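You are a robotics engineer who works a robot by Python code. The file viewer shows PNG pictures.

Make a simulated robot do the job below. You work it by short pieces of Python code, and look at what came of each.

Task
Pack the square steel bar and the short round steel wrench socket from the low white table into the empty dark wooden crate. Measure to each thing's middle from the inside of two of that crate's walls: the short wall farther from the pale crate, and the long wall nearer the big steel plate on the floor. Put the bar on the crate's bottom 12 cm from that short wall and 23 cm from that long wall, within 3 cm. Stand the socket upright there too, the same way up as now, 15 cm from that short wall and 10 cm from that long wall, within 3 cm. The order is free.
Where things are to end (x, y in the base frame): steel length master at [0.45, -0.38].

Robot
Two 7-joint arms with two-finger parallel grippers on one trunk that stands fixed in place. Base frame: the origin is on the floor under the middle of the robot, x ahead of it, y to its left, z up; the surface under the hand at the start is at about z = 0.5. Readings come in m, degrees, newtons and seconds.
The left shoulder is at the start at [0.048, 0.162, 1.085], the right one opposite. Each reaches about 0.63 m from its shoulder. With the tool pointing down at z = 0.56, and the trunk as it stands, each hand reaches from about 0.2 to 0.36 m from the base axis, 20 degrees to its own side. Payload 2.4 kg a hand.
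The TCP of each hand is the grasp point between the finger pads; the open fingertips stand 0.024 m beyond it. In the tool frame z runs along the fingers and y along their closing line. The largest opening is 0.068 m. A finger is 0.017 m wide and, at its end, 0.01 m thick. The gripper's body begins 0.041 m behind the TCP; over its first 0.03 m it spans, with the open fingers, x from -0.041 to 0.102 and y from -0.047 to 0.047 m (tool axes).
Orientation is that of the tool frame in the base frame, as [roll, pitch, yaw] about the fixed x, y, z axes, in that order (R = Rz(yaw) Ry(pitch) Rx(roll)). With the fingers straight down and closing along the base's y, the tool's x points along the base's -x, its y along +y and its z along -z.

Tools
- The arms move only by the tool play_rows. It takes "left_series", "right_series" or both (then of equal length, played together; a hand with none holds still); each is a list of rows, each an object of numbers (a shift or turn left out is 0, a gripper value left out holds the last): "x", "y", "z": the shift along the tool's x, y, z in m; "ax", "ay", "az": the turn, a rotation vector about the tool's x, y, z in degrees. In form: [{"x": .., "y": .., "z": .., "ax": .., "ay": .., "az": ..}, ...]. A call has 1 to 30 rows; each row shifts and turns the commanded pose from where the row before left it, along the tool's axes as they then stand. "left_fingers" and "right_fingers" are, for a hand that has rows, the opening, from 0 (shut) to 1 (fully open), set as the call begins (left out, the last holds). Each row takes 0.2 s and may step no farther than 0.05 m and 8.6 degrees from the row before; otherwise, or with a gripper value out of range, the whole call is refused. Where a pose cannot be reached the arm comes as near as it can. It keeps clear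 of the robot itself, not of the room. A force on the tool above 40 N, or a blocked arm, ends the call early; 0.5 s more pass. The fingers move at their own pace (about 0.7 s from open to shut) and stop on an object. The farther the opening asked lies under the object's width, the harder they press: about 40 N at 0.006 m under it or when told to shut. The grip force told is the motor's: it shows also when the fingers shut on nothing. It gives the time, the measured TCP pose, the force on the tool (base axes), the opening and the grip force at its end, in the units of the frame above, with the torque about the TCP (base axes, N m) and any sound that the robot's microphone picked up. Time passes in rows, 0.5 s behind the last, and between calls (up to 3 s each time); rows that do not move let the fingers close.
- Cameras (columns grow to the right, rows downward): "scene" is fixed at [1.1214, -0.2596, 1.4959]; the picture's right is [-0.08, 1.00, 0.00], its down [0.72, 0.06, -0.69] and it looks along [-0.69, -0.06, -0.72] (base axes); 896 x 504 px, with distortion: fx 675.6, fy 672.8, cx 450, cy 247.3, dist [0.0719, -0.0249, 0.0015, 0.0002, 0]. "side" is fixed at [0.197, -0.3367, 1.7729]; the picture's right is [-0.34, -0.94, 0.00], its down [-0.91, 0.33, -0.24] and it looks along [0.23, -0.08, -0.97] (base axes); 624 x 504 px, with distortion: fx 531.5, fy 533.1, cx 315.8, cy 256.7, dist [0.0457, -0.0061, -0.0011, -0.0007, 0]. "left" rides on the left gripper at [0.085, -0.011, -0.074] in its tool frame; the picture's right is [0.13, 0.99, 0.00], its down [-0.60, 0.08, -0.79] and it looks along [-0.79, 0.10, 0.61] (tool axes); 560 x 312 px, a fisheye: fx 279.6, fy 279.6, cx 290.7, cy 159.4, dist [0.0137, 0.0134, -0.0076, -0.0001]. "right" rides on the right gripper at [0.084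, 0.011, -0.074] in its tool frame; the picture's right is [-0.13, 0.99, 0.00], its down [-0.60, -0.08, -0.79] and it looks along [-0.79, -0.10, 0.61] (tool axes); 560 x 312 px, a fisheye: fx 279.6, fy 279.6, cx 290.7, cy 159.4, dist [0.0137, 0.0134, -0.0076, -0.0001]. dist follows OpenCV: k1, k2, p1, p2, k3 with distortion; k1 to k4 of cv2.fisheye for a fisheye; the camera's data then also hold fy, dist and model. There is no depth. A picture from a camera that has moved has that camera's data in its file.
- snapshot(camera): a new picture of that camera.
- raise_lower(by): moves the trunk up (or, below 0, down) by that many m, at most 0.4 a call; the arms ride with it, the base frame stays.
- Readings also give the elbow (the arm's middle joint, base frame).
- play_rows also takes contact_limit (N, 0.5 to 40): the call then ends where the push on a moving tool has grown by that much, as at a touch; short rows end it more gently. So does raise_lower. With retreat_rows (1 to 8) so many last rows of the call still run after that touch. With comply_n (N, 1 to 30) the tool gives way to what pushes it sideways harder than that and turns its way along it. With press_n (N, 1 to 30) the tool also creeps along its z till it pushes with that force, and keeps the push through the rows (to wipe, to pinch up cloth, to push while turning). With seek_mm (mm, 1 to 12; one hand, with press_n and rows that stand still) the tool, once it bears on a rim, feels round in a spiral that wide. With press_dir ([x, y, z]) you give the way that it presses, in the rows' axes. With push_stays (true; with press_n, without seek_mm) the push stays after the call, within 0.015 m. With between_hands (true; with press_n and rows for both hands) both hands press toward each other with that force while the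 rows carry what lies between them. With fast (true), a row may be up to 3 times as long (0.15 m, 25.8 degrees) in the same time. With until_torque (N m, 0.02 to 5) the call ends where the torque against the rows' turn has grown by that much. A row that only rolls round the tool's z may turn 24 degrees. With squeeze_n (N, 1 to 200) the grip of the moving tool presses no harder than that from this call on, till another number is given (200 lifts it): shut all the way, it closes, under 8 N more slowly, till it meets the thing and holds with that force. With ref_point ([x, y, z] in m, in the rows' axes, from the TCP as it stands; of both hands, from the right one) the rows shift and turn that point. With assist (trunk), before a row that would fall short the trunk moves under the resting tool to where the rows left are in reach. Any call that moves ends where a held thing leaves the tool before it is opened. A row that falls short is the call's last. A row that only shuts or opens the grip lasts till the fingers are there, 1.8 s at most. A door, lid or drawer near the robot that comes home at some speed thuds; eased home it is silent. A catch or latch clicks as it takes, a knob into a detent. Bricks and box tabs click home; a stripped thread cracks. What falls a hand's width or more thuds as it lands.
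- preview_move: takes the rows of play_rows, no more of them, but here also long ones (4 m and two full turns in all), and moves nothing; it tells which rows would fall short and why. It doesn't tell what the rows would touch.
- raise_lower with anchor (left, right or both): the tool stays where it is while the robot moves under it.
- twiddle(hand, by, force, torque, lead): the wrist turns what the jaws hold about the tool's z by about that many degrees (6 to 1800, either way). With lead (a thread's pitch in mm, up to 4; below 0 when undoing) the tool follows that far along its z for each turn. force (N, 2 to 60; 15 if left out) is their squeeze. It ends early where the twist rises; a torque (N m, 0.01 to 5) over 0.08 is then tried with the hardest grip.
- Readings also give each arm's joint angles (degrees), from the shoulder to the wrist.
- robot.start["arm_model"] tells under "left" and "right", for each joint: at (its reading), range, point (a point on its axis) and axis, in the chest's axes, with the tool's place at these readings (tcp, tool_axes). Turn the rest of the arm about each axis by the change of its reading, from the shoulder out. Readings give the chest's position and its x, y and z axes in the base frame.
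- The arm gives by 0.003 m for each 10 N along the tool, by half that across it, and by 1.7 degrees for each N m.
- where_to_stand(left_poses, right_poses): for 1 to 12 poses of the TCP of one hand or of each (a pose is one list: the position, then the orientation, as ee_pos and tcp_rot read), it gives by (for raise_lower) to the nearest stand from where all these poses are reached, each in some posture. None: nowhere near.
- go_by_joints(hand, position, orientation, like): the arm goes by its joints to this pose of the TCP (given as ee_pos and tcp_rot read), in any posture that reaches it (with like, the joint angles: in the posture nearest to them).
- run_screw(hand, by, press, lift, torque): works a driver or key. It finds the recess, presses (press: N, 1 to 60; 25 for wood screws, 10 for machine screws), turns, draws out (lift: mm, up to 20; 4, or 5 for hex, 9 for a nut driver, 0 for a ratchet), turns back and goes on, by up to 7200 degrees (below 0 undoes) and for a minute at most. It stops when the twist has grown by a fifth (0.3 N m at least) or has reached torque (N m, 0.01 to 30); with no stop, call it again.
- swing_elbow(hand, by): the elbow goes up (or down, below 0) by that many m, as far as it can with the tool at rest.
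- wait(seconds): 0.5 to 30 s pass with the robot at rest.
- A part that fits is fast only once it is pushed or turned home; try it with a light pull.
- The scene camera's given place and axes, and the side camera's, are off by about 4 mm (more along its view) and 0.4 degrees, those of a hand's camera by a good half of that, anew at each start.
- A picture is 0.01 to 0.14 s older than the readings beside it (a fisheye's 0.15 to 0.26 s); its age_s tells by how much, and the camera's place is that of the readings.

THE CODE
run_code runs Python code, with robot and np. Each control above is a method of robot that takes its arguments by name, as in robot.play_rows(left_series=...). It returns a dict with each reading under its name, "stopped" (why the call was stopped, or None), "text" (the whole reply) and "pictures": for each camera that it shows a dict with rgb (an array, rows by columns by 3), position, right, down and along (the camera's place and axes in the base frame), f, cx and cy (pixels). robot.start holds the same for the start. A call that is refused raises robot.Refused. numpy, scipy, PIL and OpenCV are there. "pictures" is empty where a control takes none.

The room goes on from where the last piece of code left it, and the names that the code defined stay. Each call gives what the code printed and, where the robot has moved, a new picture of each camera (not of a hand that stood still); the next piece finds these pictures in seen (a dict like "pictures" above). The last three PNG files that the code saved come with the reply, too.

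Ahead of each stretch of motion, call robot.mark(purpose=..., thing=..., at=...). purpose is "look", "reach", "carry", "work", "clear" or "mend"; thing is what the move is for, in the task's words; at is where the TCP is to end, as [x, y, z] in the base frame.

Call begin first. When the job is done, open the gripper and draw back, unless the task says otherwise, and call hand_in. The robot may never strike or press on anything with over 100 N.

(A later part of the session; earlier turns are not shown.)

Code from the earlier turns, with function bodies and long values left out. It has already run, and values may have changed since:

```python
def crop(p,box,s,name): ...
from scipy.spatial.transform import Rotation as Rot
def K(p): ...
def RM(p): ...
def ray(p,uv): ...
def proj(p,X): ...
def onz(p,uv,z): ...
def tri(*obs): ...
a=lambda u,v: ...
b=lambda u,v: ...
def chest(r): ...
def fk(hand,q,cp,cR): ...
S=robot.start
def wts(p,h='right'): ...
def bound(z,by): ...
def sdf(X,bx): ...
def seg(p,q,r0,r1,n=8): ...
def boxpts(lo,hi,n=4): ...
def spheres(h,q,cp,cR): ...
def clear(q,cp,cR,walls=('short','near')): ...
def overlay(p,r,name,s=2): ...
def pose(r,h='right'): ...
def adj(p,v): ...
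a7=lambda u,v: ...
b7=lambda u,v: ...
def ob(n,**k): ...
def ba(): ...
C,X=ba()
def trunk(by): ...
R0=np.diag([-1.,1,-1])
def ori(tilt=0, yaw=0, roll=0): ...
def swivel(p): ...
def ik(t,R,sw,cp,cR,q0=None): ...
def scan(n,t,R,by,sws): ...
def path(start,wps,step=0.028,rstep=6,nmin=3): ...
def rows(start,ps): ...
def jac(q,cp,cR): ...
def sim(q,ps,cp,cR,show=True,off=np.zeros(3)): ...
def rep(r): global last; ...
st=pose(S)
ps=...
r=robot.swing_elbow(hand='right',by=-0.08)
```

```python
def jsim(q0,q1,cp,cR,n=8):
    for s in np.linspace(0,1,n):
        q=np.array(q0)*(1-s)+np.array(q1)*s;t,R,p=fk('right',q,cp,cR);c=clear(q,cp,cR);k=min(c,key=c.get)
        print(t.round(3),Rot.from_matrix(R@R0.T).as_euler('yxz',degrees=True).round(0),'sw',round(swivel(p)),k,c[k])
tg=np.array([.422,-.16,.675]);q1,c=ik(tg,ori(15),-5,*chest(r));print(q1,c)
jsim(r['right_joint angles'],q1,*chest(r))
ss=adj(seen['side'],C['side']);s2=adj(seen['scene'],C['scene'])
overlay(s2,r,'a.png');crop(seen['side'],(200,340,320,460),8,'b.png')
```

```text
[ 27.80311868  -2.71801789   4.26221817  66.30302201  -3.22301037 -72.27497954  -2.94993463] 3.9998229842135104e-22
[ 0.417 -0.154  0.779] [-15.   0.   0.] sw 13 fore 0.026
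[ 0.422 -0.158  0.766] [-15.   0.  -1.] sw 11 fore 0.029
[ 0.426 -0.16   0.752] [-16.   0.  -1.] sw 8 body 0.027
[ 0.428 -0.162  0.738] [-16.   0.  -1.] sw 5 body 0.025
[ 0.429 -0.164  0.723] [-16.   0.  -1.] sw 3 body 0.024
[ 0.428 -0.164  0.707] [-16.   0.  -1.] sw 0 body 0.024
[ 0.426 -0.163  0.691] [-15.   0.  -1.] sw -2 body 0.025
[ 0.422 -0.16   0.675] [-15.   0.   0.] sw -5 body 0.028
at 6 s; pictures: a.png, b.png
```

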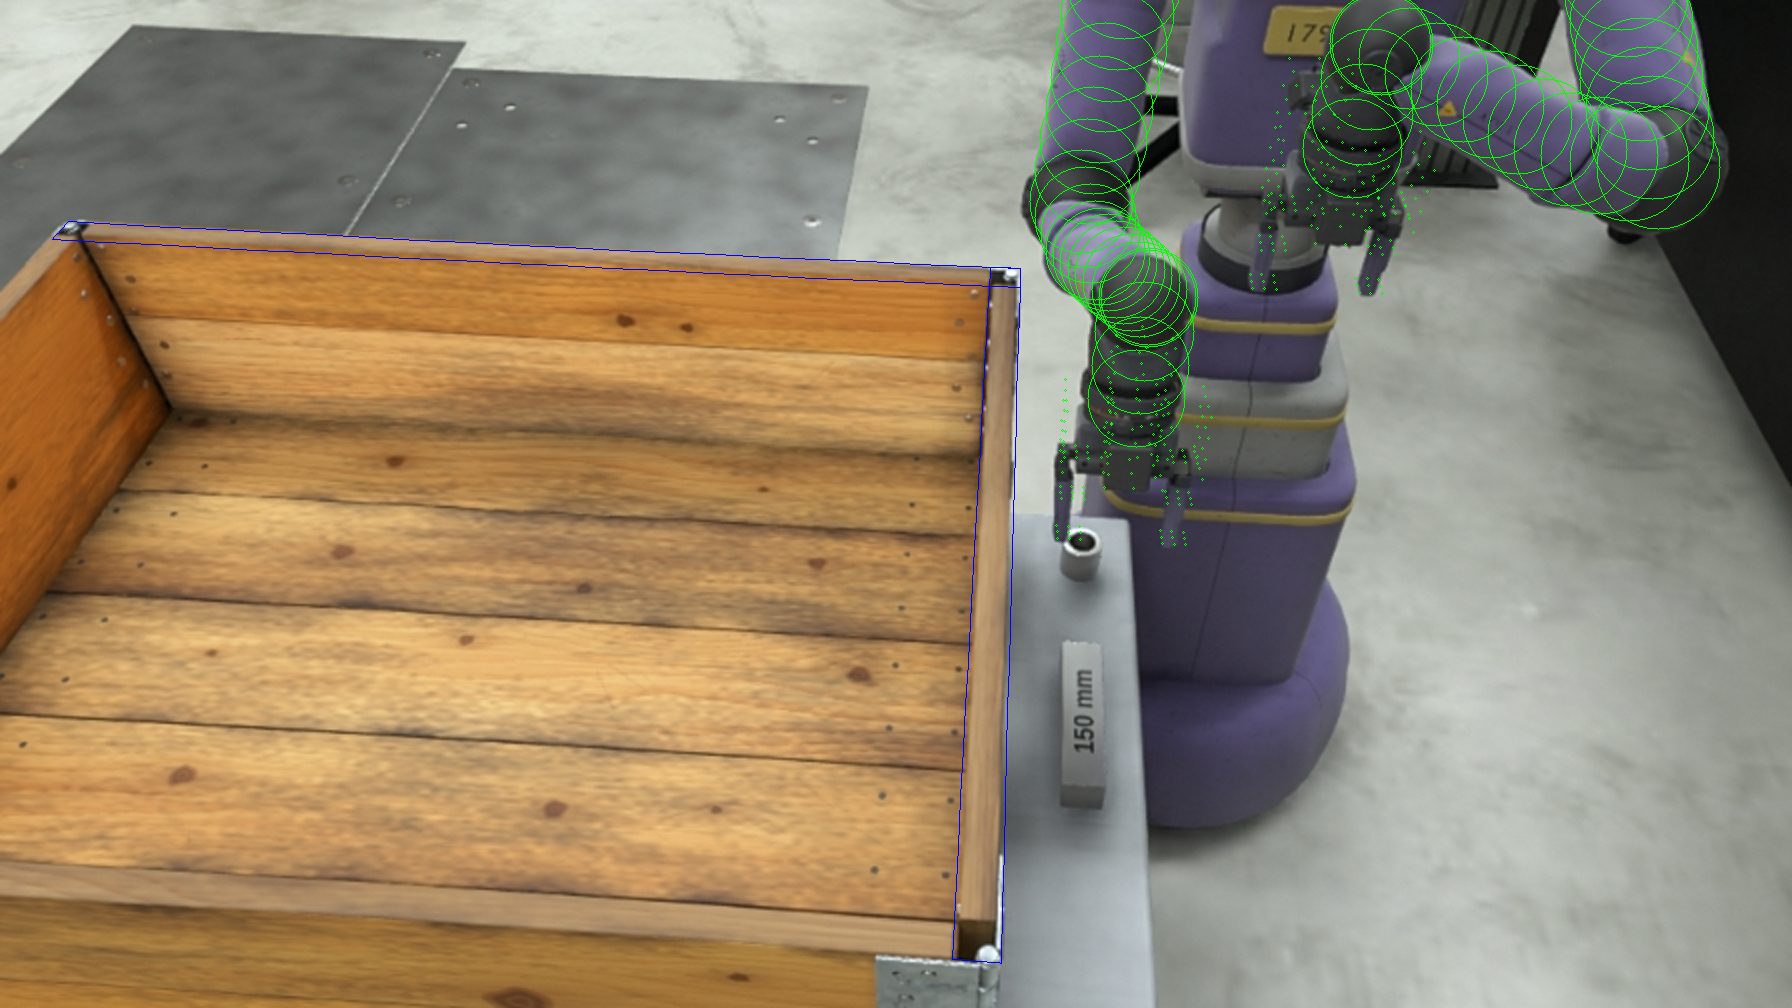

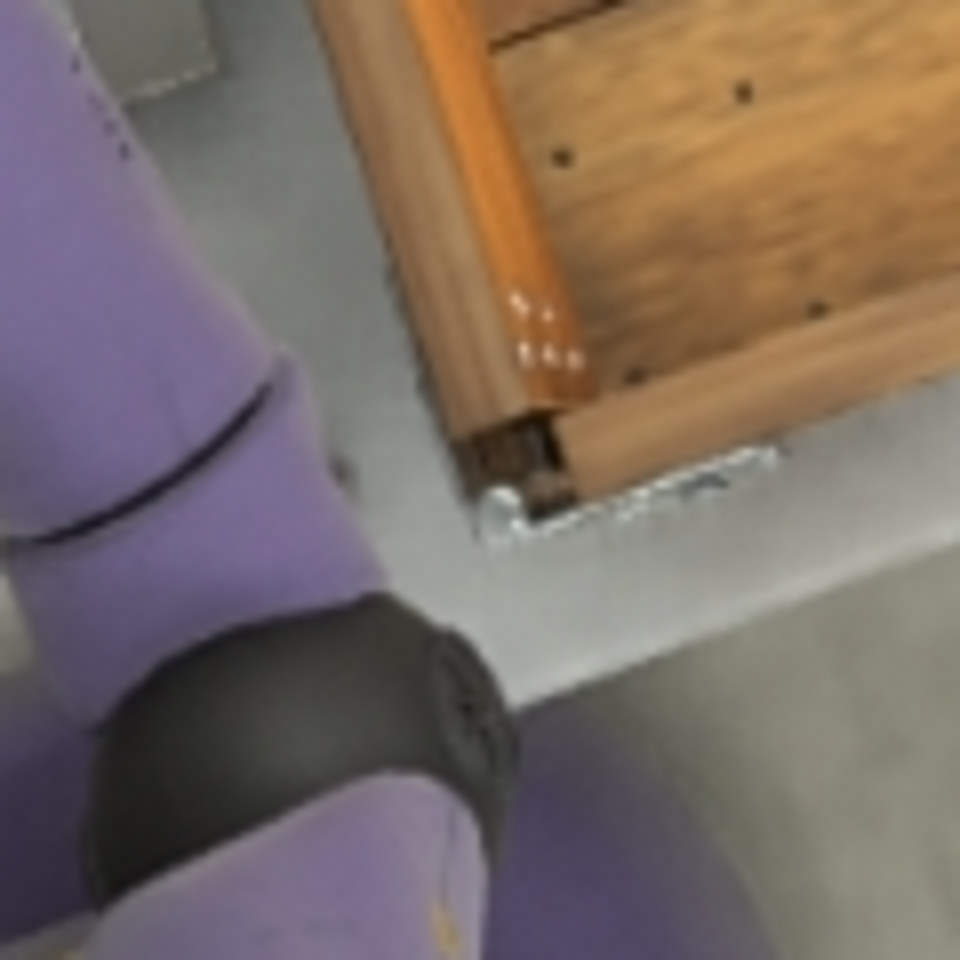

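```python
eul=lambda R:Rot.from_matrix(R).as_euler('xyz',degrees=True).tolist()
r=robot.go_by_joints(hand='right',position=tg.tolist(),orientation=eul(ori(15)),like=q1.tolist());rep(r)
if r['stopped'] is None and swivel(fk('right',r['right_joint angles'],*chest(r))[2])<5:
    r=robot.raise_lower(by=-0.105);rep(r)
```

```text
{'stopped': None, 't': 6.8, 'right_ee_pos': [0.4222, -0.1593, 0.6743], 'right_tcp_rot': [180.0, 15.0, -179.9], 'right_force': [0.3, 1.0, -0.3], 'right_wrist_torque': [0.01, 0.0, 0.0], 'right_finger_gap': 0.068, 'right_finger_force': 0.1, 'right_joint angles': [26.7, -2.8, 3.6, 68.4, -3.2, -73.1, -2.5], 'right_elbow': [0.1543, -0.1523, 0.872], 'trunk travel left (down, up)': [-0.3, 0.55], 'chest position': [0.0329, -0.0, 1.0877], 'chest axes': [[0.9929, 0.0001, -0.119], [0.0, 1.0, 0.0006], [0.119, -0.0006, 0.9929]]} [0.2752, -0.0216, 0.9043]
swivel -4 {'upper': 0.061, 'fore': 0.047, 'wrist': 0.044, 'fing': 0.032, 'body': 0.03, 'cam': 0.069}
{'stopped': None, 't': 8.7, 'right_ee_pos': [0.4222, -0.1608, 0.5705], 'right_tcp_rot': [180.0, 14.8, -179.9], 'right_force': [-0.8, -0.8, 0.4], 'right_wrist_torque': [-0.01, -0.01, 0.03], 'right_finger_gap': 0.068, 'right_finger_force': 0.1, 'right_joint angles': [26.2, 0.3, -1.1, 76.0, 0.3, -76.2, 1.0], 'right_elbow': [0.1534, -0.1634, 0.7537], 'trunk travel left (down, up)': [-0.195, 0.655], 'chest position': [0.052, -0.0011, 0.9821], 'chest axes': [[0.981, 0.0001, -0.194], [0.0, 1.0, 0.0007], [0.194, -0.0006, 0.981]]} [0.2765, -0.0227, 0.8009]
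swivel 1 {'upper': 0.042, 'fore': 0.035, 'wrist': 0.043, 'fing': 0.031, 'body': 0.029, 'cam': 0.068}
at 9 s; pictures: scene, right, left, side
```

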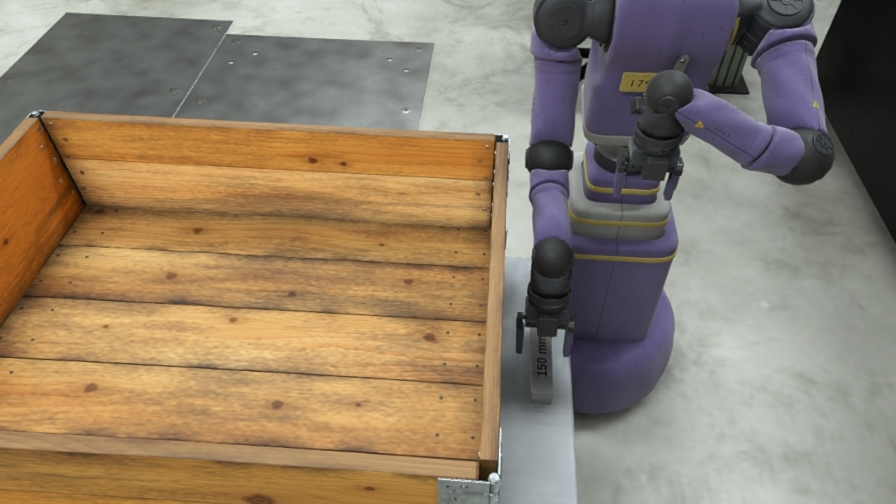

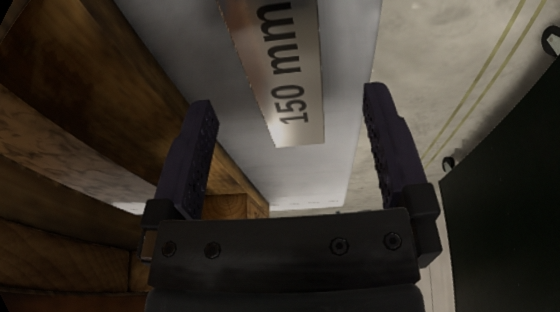

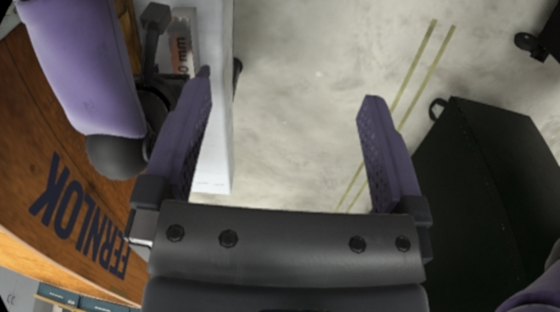

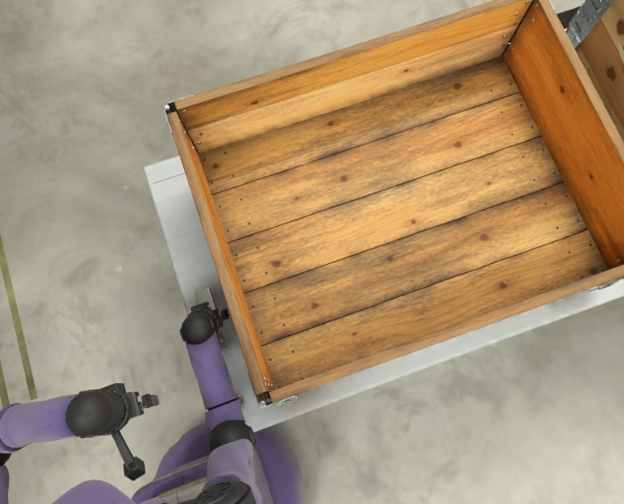

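```python
H1=seen['right'];SC1=seen['scene'];r1=r
im=(255*(H1['rgb']/255.)**.6).astype(np.uint8);crop({'rgb':im},(160,0,440,230),5,'a.png')
h=adj(H1,C['right'])
print(proj(h,[X['bFL'],X['bFR'],X['tc2']]))
for z in(.525,.531,.537): print(z,[onz(h,uv,z)[:2].round(4) for uv in((324.5,143),(274,147),(316,0),(214,0))])
crop(SC1,(490,280,600,420),7,'b.png')
```

```text
[[323.57910052 140.09323645]
 [274.04460034 143.94955183]
 [341.84204409 203.29623326]]
0.525 [array([ 0.5172, -0.1437]), array([ 0.5167, -0.1833]), array([ 0.3879, -0.1439]), array([ 0.3805, -0.1828])]
0.531 [array([ 0.5047, -0.144 ]), array([ 0.5043, -0.1811]), array([ 0.3837, -0.1442]), array([ 0.3768, -0.1806])]
0.537 [array([ 0.4922, -0.1444]), array([ 0.4919, -0.1789]), array([ 0.3795, -0.1445]), array([ 0.373 , -0.1785])]
at 9 s; pictures: a.png, b.png
```

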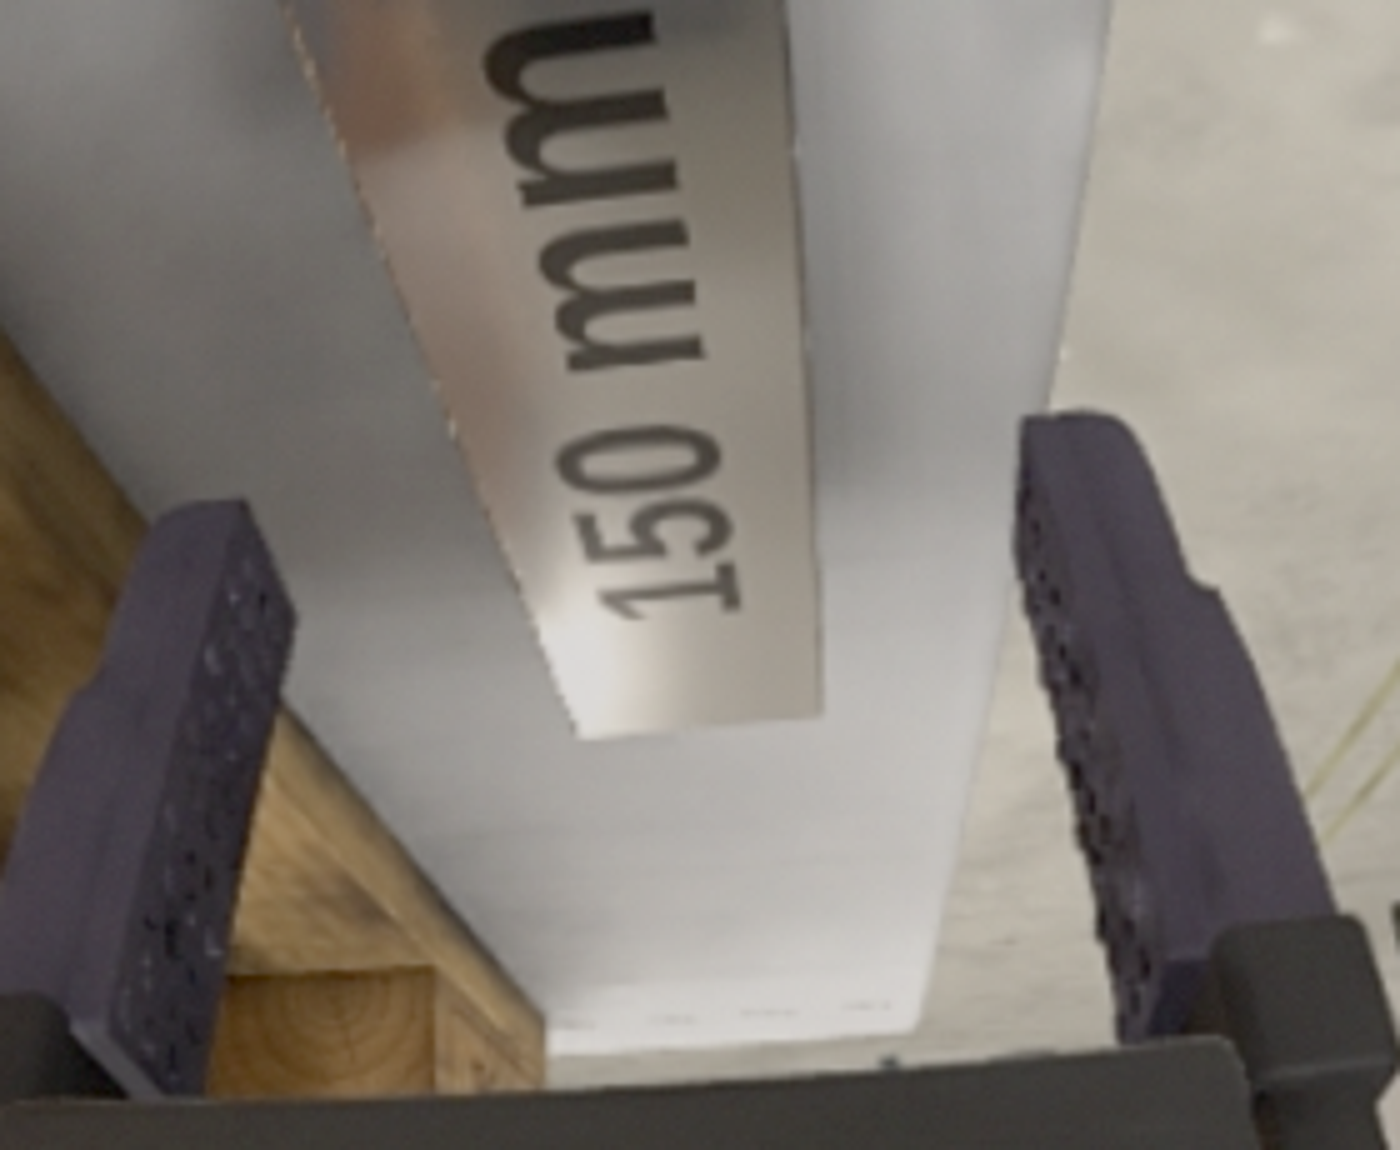

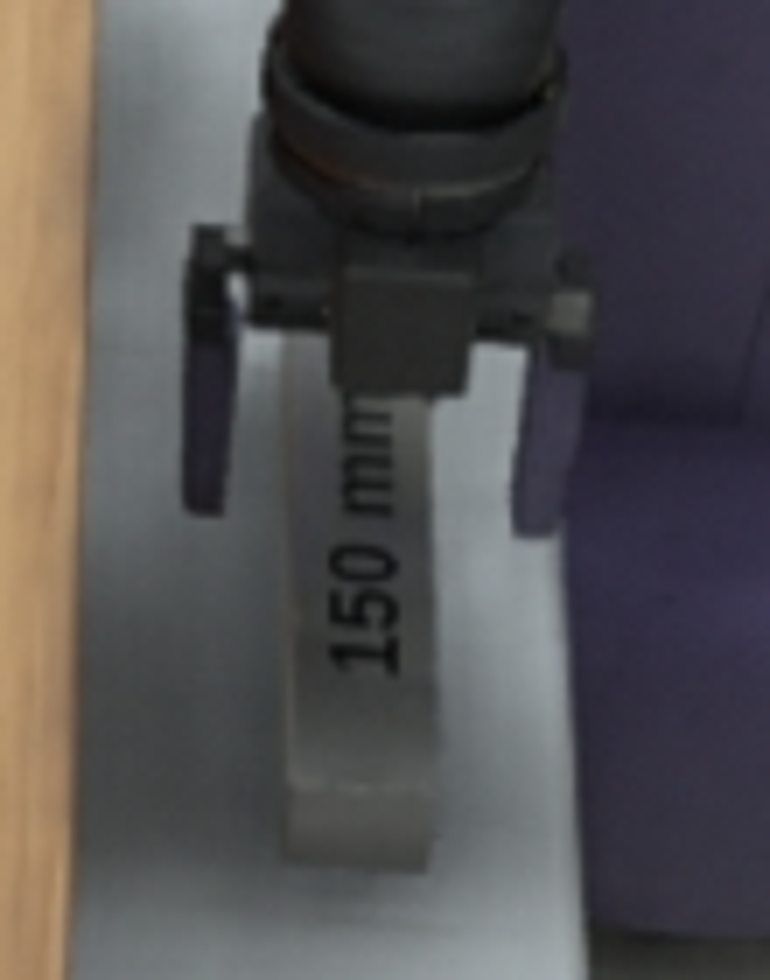

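```python
def go(wps,step=0.028,rstep=6,nmin=3,**k):
    st=pose(last);ps=path(st,wps,step,rstep,nmin);r=robot.play_rows(right_series=rows(st,ps),**k);rep(r);return r
r=go([([.4225,-.162,.527],ori(15))],step=.02)
if r['stopped'] is None and abs(r['right_force'][2])<4:
    r=robot.play_rows(right_series=[{}],right_fingers=0.0);rep(r)
```

```text
{'stopped': None, 't': 10.2, 'right_ee_pos': [0.4231, -0.1608, 0.5264], 'right_tcp_rot': [179.8, 15.3, 180.0], 'right_force': [0.9, -0.5, 0.2], 'right_wrist_torque': [0.0, 0.03, 0.01], 'right_finger_gap': 0.068, 'right_finger_force': 0.1, 'right_joint angles': [28.6, 0.3, -1.0, 61.0, 0.5, -63.2, 0.8], 'right_elbow': [0.1661, -0.1644, 0.7582], "right joints allow a turn about the tool's z of": [170.0, -220.0], 'trunk travel left (down, up)': [-0.195, 0.655], 'chest position': [0.0522, -0.0011, 0.9821], 'chest axes': [[0.981, 0.0001, -0.1942], [0.0, 1.0, 0.0006], [0.1942, -0.0006, 0.981]]} [0.2756, -0.0211, 0.8008]
swivel 1 {'upper': 0.038, 'fore': 0.034, 'wrist': 0.042, 'fing': 0.03, 'body': 0.028, 'cam': 0.067}
{'stopped': None, 't': 10.9, 'right_ee_pos': [0.4221, -0.161, 0.5266], 'right_tcp_rot': [179.9, 15.2, 180.0], 'right_force': [-0.8, 0.9, 1.5], 'right_mean force': [-0.32, 0.24, 0.02], 'right_wrist_torque': [0.29, 0.01, -0.09], 'right_finger_gap': 0.035, 'right_finger_force': 40.1, 'right_joint angles': [28.9, 0.3, -1.1, 60.3, 0.4, -62.9, 0.9], 'right_elbow': [0.1671, -0.1636, 0.7589], "right joints allow a turn about the tool's z of": [170.0, -220.0], 'trunk travel left (down, up)': [-0.195, 0.655], 'chest position': [0.052, -0.0011, 0.9821], 'chest axes': [[0.981, 0.0002, -0.194], [0.0, 1.0, 0.0006], [0.194, -0.0006, 0.981]]} [0.2754, -0.0211, 0.8009]
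swivel 1 {'upper': 0.038, 'fore': 0.034, 'wrist': 0.042, 'fing': 0.03, 'body': 0.028, 'cam': 0.067}
at 11 s; pictures: scene, right, side
```

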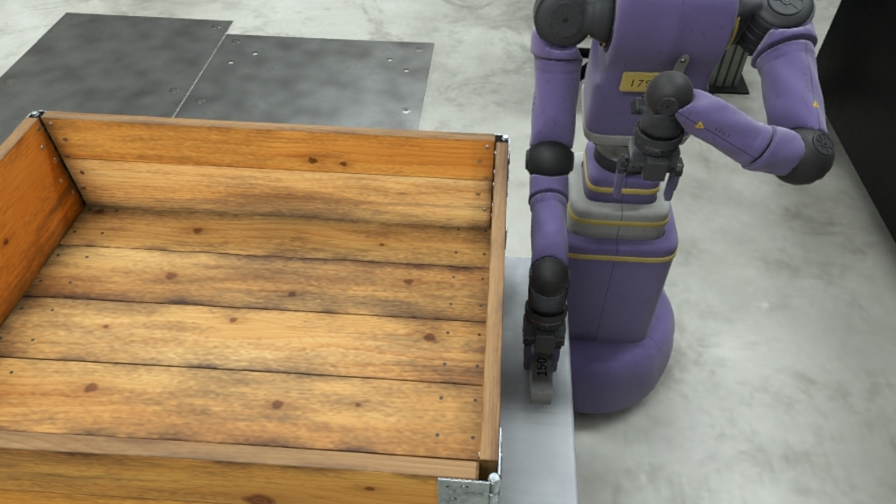

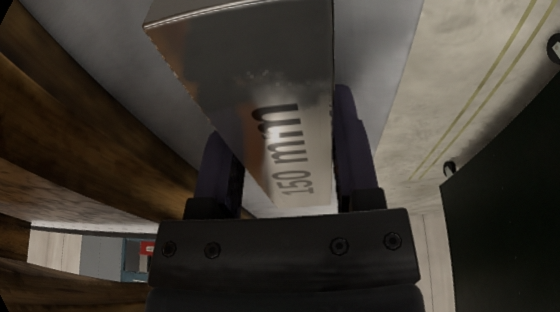

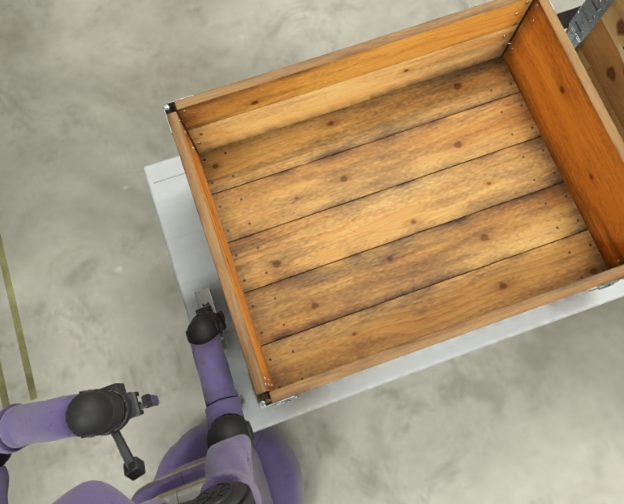

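```python
HG=seen['right'];rg=r
def trunk(by):
    t=np.radians(max(0,6.83-41.5*by));return np.array([0.0329+0.253*(np.sin(t)-0.119),0,1.0875+by]),Rot.from_euler('y',t).as_matrix()
s0=(np.array([.422,-.155,.73]),ori(15));q0,_=ik(*s0,8,*trunk(.06))
ps=path(s0,[([.42,-.158,.85],ori(15)),([.42,-.19,.90],ori(15)),([.425,-.25,.908],ori(15)),([.43,-.32,.90],ori(15)),([.44,-.37,.87],ori(15))])
qe=sim(q0,ps,*trunk(.06))
scan('top',[.44,-.37,.87],ori(15),.06,(30,60,90,105,120))
scan('place',[.45,-.38,.66],ori(15),-.11,(80,90,105,120))
qa,_=ik(np.array([.42,-.16,.9]),ori(15),12,*trunk(.06));qb,_=ik(np.array([.44,-.37,.88]),ori(15),105,*trunk(.06));jsim(qa,qb,*trunk(.06))
```

```text
[ 0.422 -0.155  0.739] [ 29.   3.  -7.  62.   5. -71.   5.] sw 8 [ 0.161 -0.171  0.94 ] body 0.033 arm 0.065
[ 0.421 -0.155  0.757] [ 28.   4.  -7.  68.   5. -76.   5.] sw 8 [ 0.158 -0.173  0.938] body 0.033 arm 0.068
[ 0.421 -0.155  0.783] [ 27.   4.  -7.  76.   5. -83.   6.] sw 8 [ 0.156 -0.175  0.937] body 0.033 arm 0.074
[ 0.42  -0.156  0.81 ] [ 28.   4.  -7.  82.   6. -90.   6.] sw 8 [ 0.158 -0.176  0.939] fing 0.034 arm 0.081
[ 0.42  -0.157  0.837] [ 29.   5.  -6.  87.   6. -96.   6.] sw 8 [ 0.163 -0.178  0.941] fing 0.033 arm 0.085
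[ 0.42  -0.161  0.863] [  31.    5.   -6.   91.    7. -102.    6.] sw 8 [ 0.169 -0.18   0.946] fing 0.03 arm 0.088
[ 0.42  -0.174  0.886] [  33.    7.   -4.   94.    8. -107.    5.] sw 8 [ 0.176 -0.188  0.952] fing 0.034 arm 0.089
[ 0.42  -0.195  0.901] [  35.    9.   -2.   94.   10. -110.    2.] sw 8 [ 0.181 -0.199  0.957] fing 0.045 arm 0.089
[ 0.422 -0.221  0.906] [  36.   13.    1.   93.   13. -110.   -1.] sw 8 [ 0.183 -0.213  0.962] fing 0.05 arm 0.091
[ 0.425 -0.247  0.908] [  37.   16.    4.   90.   15. -109.   -4.] sw 8 [ 0.185 -0.227  0.968] fing 0.054 arm 0.095
[ 0.427 -0.274  0.907] [  38.   19.    6.   86.   16. -107.   -7.] sw 8 [ 0.185 -0.24   0.973] fing 0.05 arm 0.1
[ 0.428 -0.3    0.904] [  39.   22.    8.   81.   18. -104.  -11.] sw 8 [ 0.185 -0.252  0.98 ] fing 0.047 arm 0.106
[ 0.431 -0.326  0.898] [  40.   24.    9.   75.   19. -101.  -14.] sw 8 [ 0.187 -0.263  0.988] fing 0.045 arm 0.114
[ 0.435 -0.35   0.886] [ 42.  27.   9.  67.  20. -95. -18.] sw 7 [ 0.19  -0.271  0.996] fing 0.05 arm 0.123
[ 0.438 -0.363  0.876] [ 44.  28.   9.  60.  20. -91. -21.] sw 6 [ 0.194 -0.275  1.004] fing 0.058 arm 0.129
[ 0.44 -0.37  0.87] [ 46.  28.   9.  55.  20. -89. -23.] sw 6 [ 0.196 -0.277  1.008] fing 0.062 arm 0.131
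top 0.06 30 [ 46.  39. -13.  55.  41. -83. -12.] ok [ 0.184 -0.306  1.023] {'upper': 0.15, 'fore': 0.144, 'wrist': 0.131, 'fing': 0.062, 'body': 0.093, 'cam': 0.1}
top 0.06 60 [ 55.  51. -46.  55.  65. -71.  -4.] ok [ 0.179 -0.333  1.057] {'upper': 0.184, 'fore': 0.172, 'wrist': 0.131, 'fing': 0.062, 'body': 0.093, 'cam': 0.1}
top 0.06 90 [ 76.  56. -90.  55.  90. -57.  -0.] ok [ 0.187 -0.343  1.098] {'upper': 0.225, 'fore': 0.194, 'wrist': 0.131, 'fing': 0.062, 'body': 0.093, 'cam': 0.1}
top 0.06 105 [  88.   54. -113.   55.  104.  -50.   -1.] ok [ 0.195 -0.341  1.119] {'upper': 0.245, 'fore': 0.194, 'wrist': 0.131, 'fing': 0.062, 'body': 0.093, 'cam': 0.1}
top 0.06 120 [  97.   51. -133.   55.  120.  -43.   -5.] ok [ 0.205 -0.333  1.137] {'upper': 0.263, 'fore': 0.194, 'wrist': 0.131, 'fing': 0.062, 'body': 0.093, 'cam': 0.1}
place -0.11 80 [ 68.  56. -74.  55.  83. -55.  -3.] ok [ 0.202 -0.346  0.898] {'upper': 0.024, 'fore': 0.013, 'wrist': 0.083, 'fing': 0.071, 'body': 0.069, 'cam': 0.086}
place -0.11 90 [ 77.  57. -90.  55.  91. -51.  -2.] ok [ 0.207 -0.347  0.912] {'upper': 0.038, 'fore': 0.026, 'wrist': 0.083, 'fing': 0.071, 'body': 0.069, 'cam': 0.086}
place -0.11 105 [  88.   56. -113.   55.  106.  -43.   -4.] ok [ 0.217 -0.344  0.931] {'upper': 0.057, 'fore': 0.046, 'wrist': 0.083, 'fing': 0.071, 'body': 0.069, 'cam': 0.086}
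place -0.11 120 [  98.   52. -134.   55.  122.  -37.   -8.] ok [ 0.229 -0.337  0.947] {'upper': 0.073, 'fore': 0.064, 'wrist': 0.083, 'fing': 0.071, 'body': 0.069, 'cam': 0.086}
[ 0.42 -0.16  0.9 ] [-15.   0.  -0.] sw 12 fing 0.053
[ 0.445 -0.127  0.911] [-19.  -2.  15.] sw 27 fing 0.084
[ 0.455 -0.114  0.906] [-18.  -4.  26.] sw 43 fing 0.094
[ 0.457 -0.127  0.891] [-15.  -4.  31.] sw 58 fing 0.077
[ 0.457 -0.163  0.877] [-12.  -3.  31.] sw 73 fing 0.038
[ 0.456 -0.219  0.869] [-10.  -1.  24.] sw 85 fing 0.013
[ 0.451 -0.289  0.87 ] [-11.  -0.  14.] sw 96 fing 0.013
[ 0.44 -0.37  0.88] [-15.   0.   0.] sw 105 fing 0.065
at 11 s; pictures: none, as the robot has not moved
```

```python
robot.mark(purpose='carry',thing='square steel bar',at=[.448,-.38,.661])
r=go([([.422,-.157,.565],ori(15))],step=.016)
if r['stopped'] is None and r['right_finger_gap']>.03 and r['right_force'][2]<-9:
    r=robot.raise_lower(by=0.165);rep(r)
```

```text
{'stopped': None, 't': 12.5, 'right_ee_pos': [0.422, -0.1571, 0.565], 'right_tcp_rot': [-179.9, 15.0, -179.9], 'right_force': [-0.3, 0.0, -14.7], 'right_wrist_torque': [-0.02, 0.03, -0.01], 'right_finger_gap': 0.035, 'right_finger_force': 39.9, 'right_joint angles': [25.8, -0.1, -1.5, 75.2, -0.3, -74.8, 1.5], 'right_elbow': [0.1505, -0.1617, 0.7523], "right joints allow a turn about the tool's z of": [100.0, -230.0], 'trunk travel left (down, up)': [-0.195, 0.655], 'chest position': [0.0533, -0.001, 0.9815], 'chest axes': [[0.9806, 0.0002, -0.1959], [0.0, 1.0, 0.0013], [0.1959, -0.0012, 0.9806]]} [0.2758, -0.0215, 0.8007]
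swivel 1 {'upper': 0.044, 'fore': 0.038, 'wrist': 0.047, 'fing': 0.035, 'body': 0.033, 'cam': 0.072}
{'stopped': None, 't': 15.1, 'right_ee_pos': [0.4233, -0.1574, 0.7286], 'right_tcp_rot': [180.0, 15.0, -179.9], 'right_force': [-0.4, -0.2, -14.4], 'right_wrist_torque': [0.03, 0.02, 0.03], 'right_finger_gap': 0.035, 'right_finger_force': 39.7, 'right_joint angles': [27.4, 1.2, -3.8, 62.7, 1.7, -69.9, 2.9], 'right_elbow': [0.1527, -0.1646, 0.9373], 'trunk travel left (down, up)': [-0.36, 0.49], 'chest position': [0.0277, -0.0018, 1.1479], 'chest axes': [[0.9962, 0.0001, -0.0875], [0.0, 1.0, 0.0013], [0.0875, -0.0013, 0.9962]]} [0.2778, -0.0225, 0.9641]
swivel 4 {'upper': 0.089, 'fore': 0.065, 'wrist': 0.046, 'fing': 0.034, 'body': 0.032, 'cam': 0.071}
at 15 s; pictures: scene, right, left, side
```

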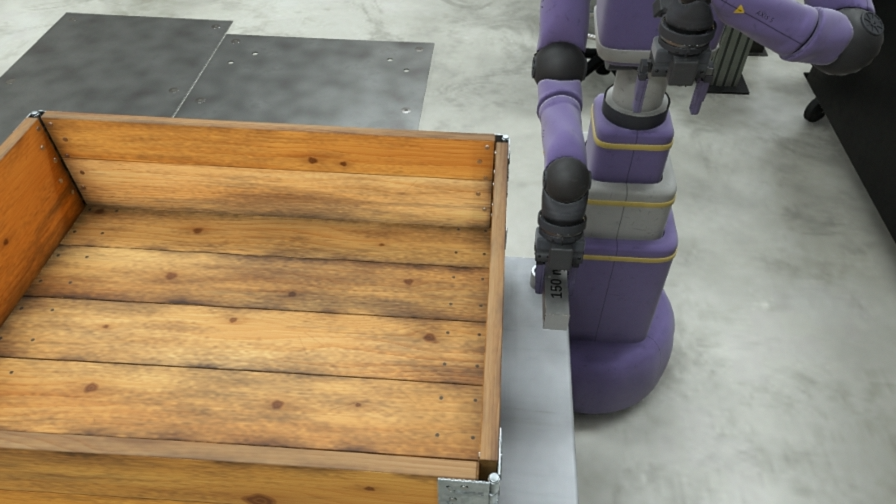

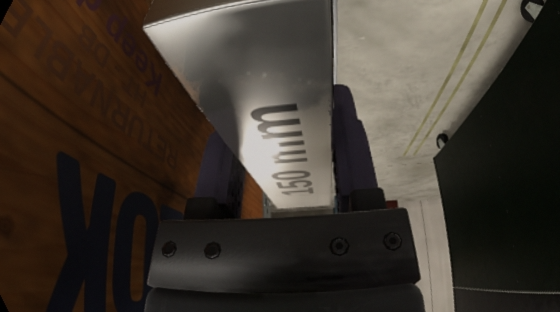

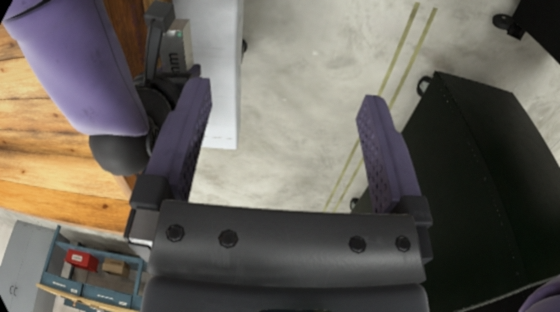

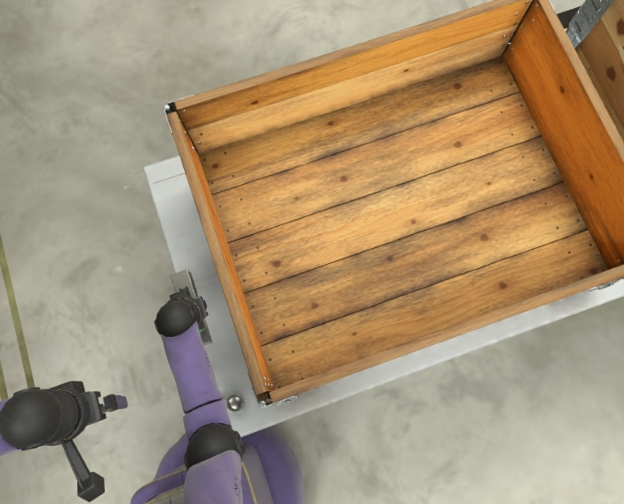

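```python
W=[([.42,-.158,.85],ori(15)),([.42,-.19,.895],ori(15)),([.425,-.25,.903],ori(15)),([.433,-.32,.897],ori(15)),([.445,-.377,.875],ori(15))]
st=pose(last);pv=robot.preview_move(right_series=rows(st,path(st,W)))['text'];print(pv)
if pv.startswith('every'):
    r=go(W)
    if r['stopped'] is None:
        q,c=ik(*pose(r),108,*chest(r));dz=fk('right',q,*chest(r))[2][3][2]-r['right_elbow'][2];print(q,c,dz)
        r=robot.swing_elbow(hand='right',by=float(dz));rep(r)
```

```text
every row is in reach
{'stopped': None, 't': 18.8, 'right_ee_pos': [0.4452, -0.3777, 0.8763], 'right_tcp_rot': [180.0, 14.9, 179.7], 'right_force': [-0.8, 0.8, -14.9], 'right_wrist_torque': [0.0, 0.04, 0.0], 'right_finger_gap': 0.035, 'right_finger_force': 40.0, 'right_joint angles': [45.9, 27.4, 12.8, 58.7, 17.7, -91.6, -23.7], 'right_elbow': [0.1946, -0.2772, 1.0046], "right joints allow a turn about the tool's z of": [230.0, -160.0], 'trunk travel left (down, up)': [-0.36, 0.49], 'chest position': [0.0279, -0.0037, 1.1479], 'chest axes': [[0.9962, 0.0003, -0.0876], [0.0, 1.0, 0.0035], [0.0876, -0.0034, 0.9962]]} [0.2757, -0.0229, 0.9649]
swivel 3 {'upper': 0.131, 'fore': 0.13, 'wrist': 0.141, 'fing': 0.071, 'body': 0.104, 'cam': 0.11}
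[  91.80464092   54.43732169 -117.68028083   55.66633786  107.09635859  -49.5259402    -2.11577771] 1.435641573837975e-27 0.12083421810923456
{'stopped': None, 't': 21.1, 'right_ee_pos': [0.4432, -0.3773, 0.8755], 'right_tcp_rot': [179.9, 14.9, 179.6], 'right_force': [-0.2, 0.5, -14.3], 'right_wrist_torque': [0.01, 0.03, -0.03], 'right_finger_gap': 0.035, 'right_finger_force': 39.9, 'right_joint angles': [94.2, 6.0, 120.6, 59.1, -90.7, -57.3, -68.8], 'right_elbow': [0.2765, -0.2094, 1.1285], 'trunk travel left (down, up)': [-0.36, 0.49], 'chest position': [0.0273, -0.0033, 1.1469], 'chest axes': [[0.9961, 0.0003, -0.0884], [-0.0001, 1.0, 0.003], [0.0884, -0.003, 0.9961]]} [0.2758, -0.0229, 0.9649]
swivel -126 {'upper': 0.256, 'fore': 0.203, 'wrist': 0.14, 'fing': 0.07, 'body': 0.103, 'cam': 0.109}
at 21 s; pictures: scene, right, side
```

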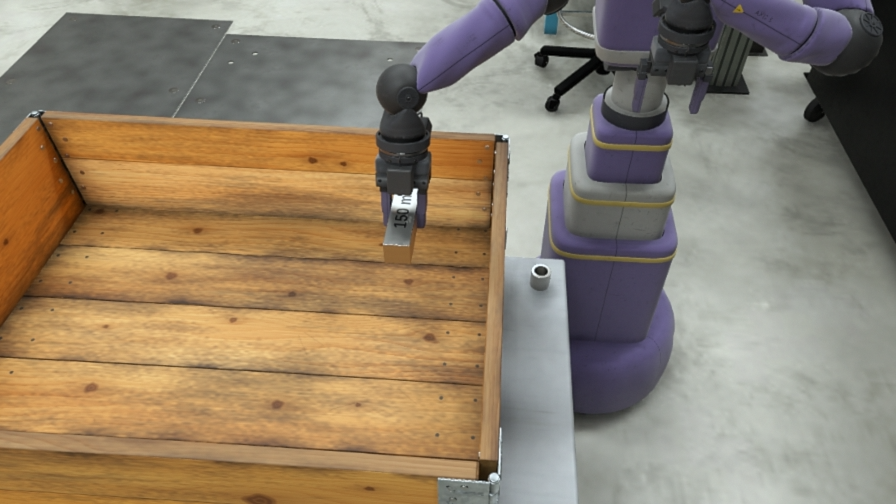

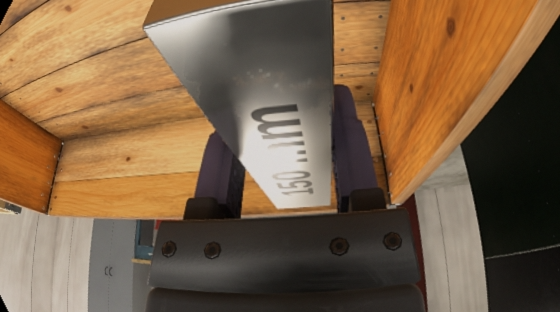

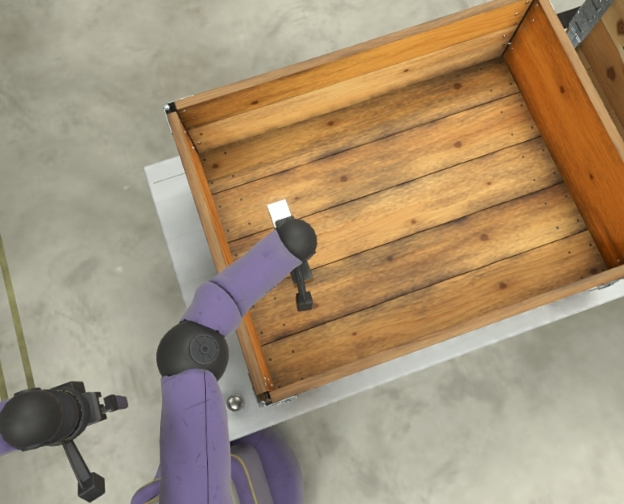

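```python
def trunk(by):
    t=np.radians(np.interp(by,[-.2,-.105,0,.06,.2],[15.5,11.2,6.83,5.03,1.5]));return np.array([np.interp(by,[-.2,-.105,0,.06,.2],[.072,.0525,.0329,.027,.012]),-0.002,1.0873+by]),Rot.from_euler('y',t).as_matrix()
q=np.array(r['right_joint angles'])
for by in(.02,-.02,-.06,-.11):
    q=sim(q,[(np.array([.445,-.378,.8755-.06+by]),ori(15))],*trunk(by))
q=sim(q,[(np.array([.448,-.38,.66]),ori(15))],*trunk(-.11))
for sw in(-100,-110,-120,-135):
    qq,c=ik(np.array([.448,-.38,.66]),ori(15),sw,*trunk(-.11),q0=q);print(sw,qq.round(),c<1e-3,clear(qq,*trunk(-.11)))
```

```text
[ 0.445 -0.378  0.835] [ 94.   7. 120.  57. -91. -58. -68.] sw -125 [ 0.281 -0.214  1.086] fing 0.069 arm 0.167
[ 0.445 -0.378  0.795] [ 96.   6. 121.  60. -90. -58. -71.] sw -126 [ 0.288 -0.211  1.048] body 0.067 arm 0.131
[ 0.445 -0.378  0.755] [ 99.   5. 121.  64. -88. -57. -74.] sw -126 [ 0.296 -0.207  1.011] body 0.067 arm 0.095
[ 0.445 -0.378  0.705] [102.   4. 121.  68. -87. -58. -77.] sw -127 [ 0.306 -0.203  0.964] fore 0.052 arm 0.052
[ 0.448 -0.38   0.66 ] [ 94.   8. 123.  57. -85. -54. -74.] sw -129 [ 0.299 -0.218  0.93 ] fore 0.02 arm 0.02
-100 [ 81.   3.  99.  57. -62. -67. -69.] True {'upper': 0.025, 'fore': -0.011, 'wrist': 0.083, 'fing': 0.071, 'body': 0.069, 'cam': 0.086}
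-110 [ 86.   4. 107.  57. -70. -63. -71.] True {'upper': 0.036, 'fore': -0.0, 'wrist': 0.083, 'fing': 0.071, 'body': 0.069, 'cam': 0.086}
-120 [ 90.   6. 116.  57. -77. -58. -73.] True {'upper': 0.047, 'fore': 0.011, 'wrist': 0.083, 'fing': 0.071, 'body': 0.069, 'cam': 0.086}
-135 [ 96.  10. 128.  57. -90. -51. -74.] True {'upper': 0.064, 'fore': 0.025, 'wrist': 0.083, 'fing': 0.071, 'body': 0.069, 'cam': 0.086}
at 21 s; pictures: none, as the robot has not moved
```

```python
r=robot.raise_lower(by=-0.175);rep(r)
sim(r['right_joint angles'],[(np.array([.448,-.38,.66]),ori(15))],*chest(r))
```

```text
{'stopped': 'the arm was blocked (right forearm on something outside, ahead, 0.83 m up); the commanded pose is now the measured one', 't': 23.9, 'right_ee_pos': [0.4437, -0.3767, 0.7053], 'right_tcp_rot': [179.8, 14.9, 179.6], 'right_force': [-0.3, 0.4, -13.8], 'right_wrist_torque': [-0.03, -0.01, -0.03], 'right_finger_gap': 0.035, 'right_finger_force': 40.1, 'right_joint angles': [77.5, -2.1, 81.3, 71.5, -51.1, -83.7, -68.2], 'right_elbow': [0.2865, -0.1784, 0.8854], 'the right forearm leant on something, up to 31 N': '', 'trunk travel left (down, up)': [-0.191, 0.659], 'chest position': [0.0549, -0.0021, 0.9798], 'chest axes': [[0.9801, 0.0006, -0.1987], [0.0, 1.0, 0.003], [0.1987, -0.0029, 0.98]], 'stops so far': 1} [0.2764, -0.0222, 0.7933]
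swivel -80 {'upper': 0.035, 'fore': 0.002, 'wrist': 0.077, 'fing': 0.065, 'body': 0.063, 'cam': 0.08}
[ 0.448 -0.38   0.66 ] [ 73.   3.  84.  58. -48. -74. -64.] sw -83 [ 0.281 -0.201  0.866] fore -0.027 arm -0.027
at 24 s; pictures: scene, right, left, side
```

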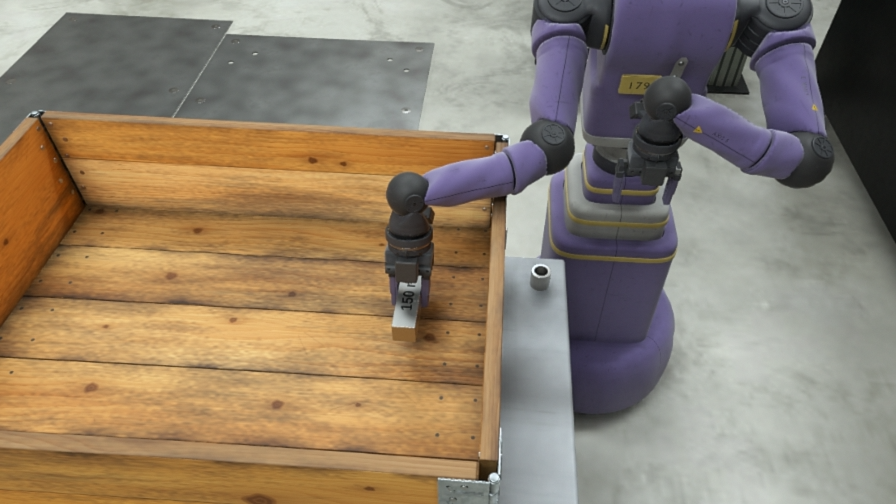

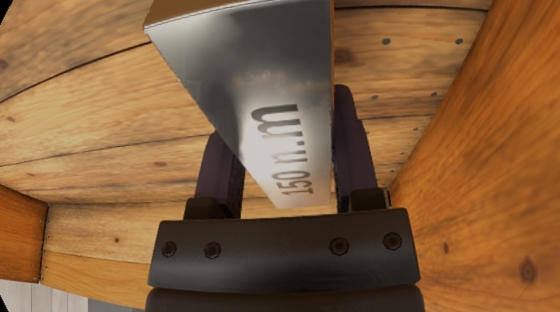

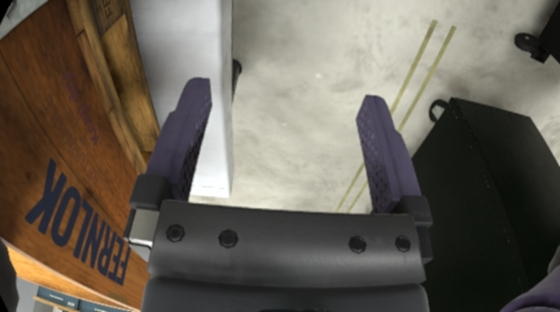

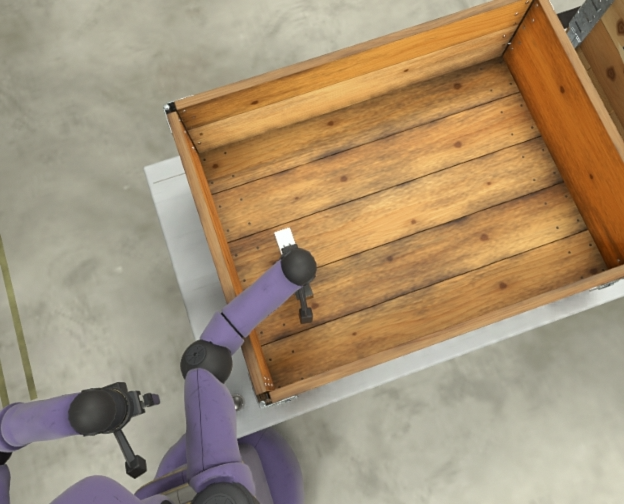

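```python
q,c=ik(*pose(r),-145,*chest(r),q0=np.array([105,10,135,70,-95,-50,-78.]));dz=fk('right',q,*chest(r))[2][3][2]-r['right_elbow'][2];print(q,c,dz)
robot.mark(purpose='mend',thing='square steel bar',at=r['right_ee_pos'])
r=robot.swing_elbow(hand='right',by=float(dz));rep(r)
sim(r['right_joint angles'],[(np.array([.447,-.379,.68]),ori(15)),(np.array([.448,-.38,.66]),ori(15))],*chest(r))
```

```text
[ 109.67394915   10.02137138  134.98152431   68.89148555 -101.35562002  -46.99860775  -76.69269423] 3.8145397318345723e-28 0.10665003640415194
{'stopped': None, 't': 25.4, 'right_ee_pos': [0.444, -0.3769, 0.7051], 'right_tcp_rot': [179.9, 14.9, 179.6], 'right_force': [-0.3, 0.2, -13.7], 'right_wrist_torque': [0.02, 0.04, 0.02], 'right_finger_gap': 0.035, 'right_finger_force': 40.0, 'right_joint angles': [108.5, 6.7, 129.7, 71.5, -95.0, -50.7, -78.9], 'right_elbow': [0.3041, -0.2111, 0.9857], 'trunk travel left (down, up)': [-0.191, 0.659], 'chest position': [0.0551, -0.003, 0.9778], 'chest axes': [[0.9798, 0.0006, -0.1998], [0.0, 1.0, 0.0031], [0.1998, -0.003, 0.9798]], 'stops so far': 1} [0.2763, -0.0221, 0.793]
swivel -138 {'upper': 0.115, 'fore': 0.063, 'wrist': 0.079, 'fing': 0.067, 'body': 0.065, 'cam': 0.081}
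[ 0.447 -0.379  0.68 ] [102.   9. 131.  63. -94. -49. -76.] sw -139 [ 0.304 -0.221  0.961] fore 0.044 arm 0.044
[ 0.448 -0.38   0.66 ] [ 98.  11. 132.  59. -94. -48. -75.] sw -140 [ 0.301 -0.227  0.944] fore 0.03 arm 0.03
at 25 s; pictures: scene, side
```

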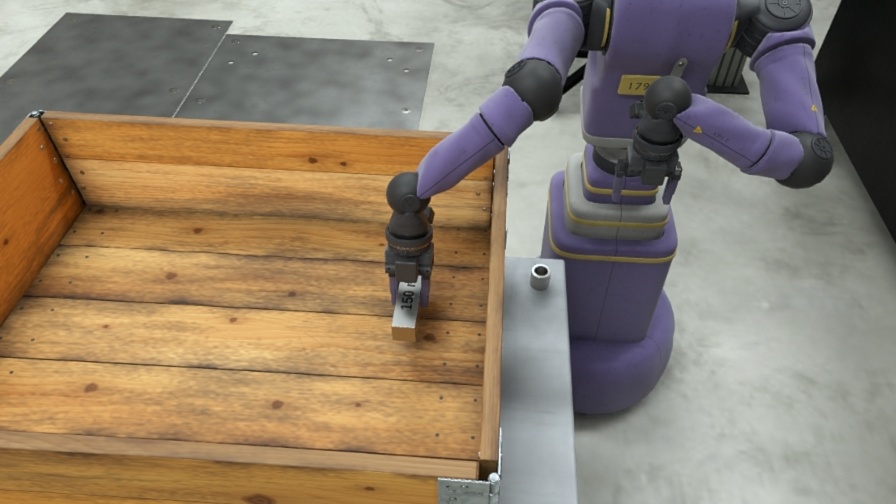

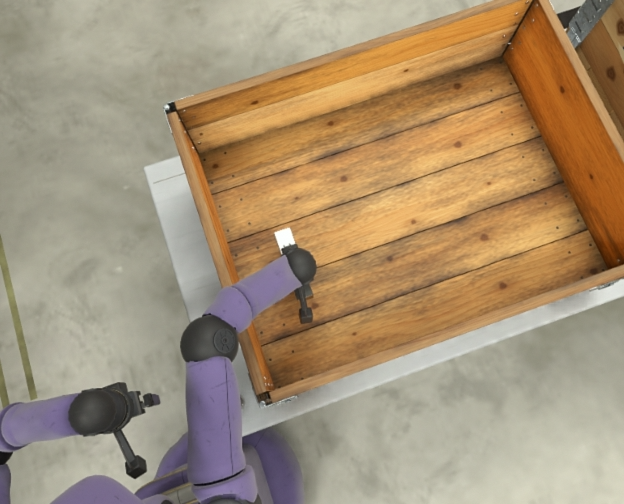

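```python
SW=lambda r:swivel(fk('right',r['right_joint angles'],*chest(r))[2])
robot.mark(purpose='carry',thing='square steel bar',at=[.448,-.38,.663])
r=go([([.448,-.38,.678],ori(15))],step=.03)
if r['stopped'] is None and SW(r)<-135:
    st=pose(r);ps=[(np.array([.448,-.38,z]),ori(15)) for z in np.linspace(.675,.654,8)]
    r=robot.play_rows(right_series=rows(st,ps),contact_limit=9);rep(r)
```

```text
{'stopped': None, 't': 26.9, 'right_ee_pos': [0.4476, -0.378, 0.6792], 'right_tcp_rot': [-179.7, 15.2, -179.7], 'right_force': [-0.4, -0.1, -14.3], 'right_wrist_torque': [0.02, 0.02, -0.02], 'right_finger_gap': 0.035, 'right_finger_force': 39.9, 'right_joint angles': [100.7, 6.3, 125.9, 66.0, -87.7, -52.5, -78.4], 'right_elbow': [0.3004, -0.2082, 0.9564], "right joints allow a turn about the tool's z of": [240.0, -90.0], 'trunk travel left (down, up)': [-0.191, 0.659], 'chest position': [0.0552, -0.0029, 0.9777], 'chest axes': [[0.9798, 0.0006, -0.1999], [0.0, 1.0, 0.003], [0.1999, -0.003, 0.9798]], 'stops so far': 1} [0.2763, -0.0221, 0.7929]
swivel -133 {'upper': 0.085, 'fore': 0.039, 'wrist': 0.08, 'fing': 0.068, 'body': 0.066, 'cam': 0.083}
at 27 s; pictures: scene, right, side
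```

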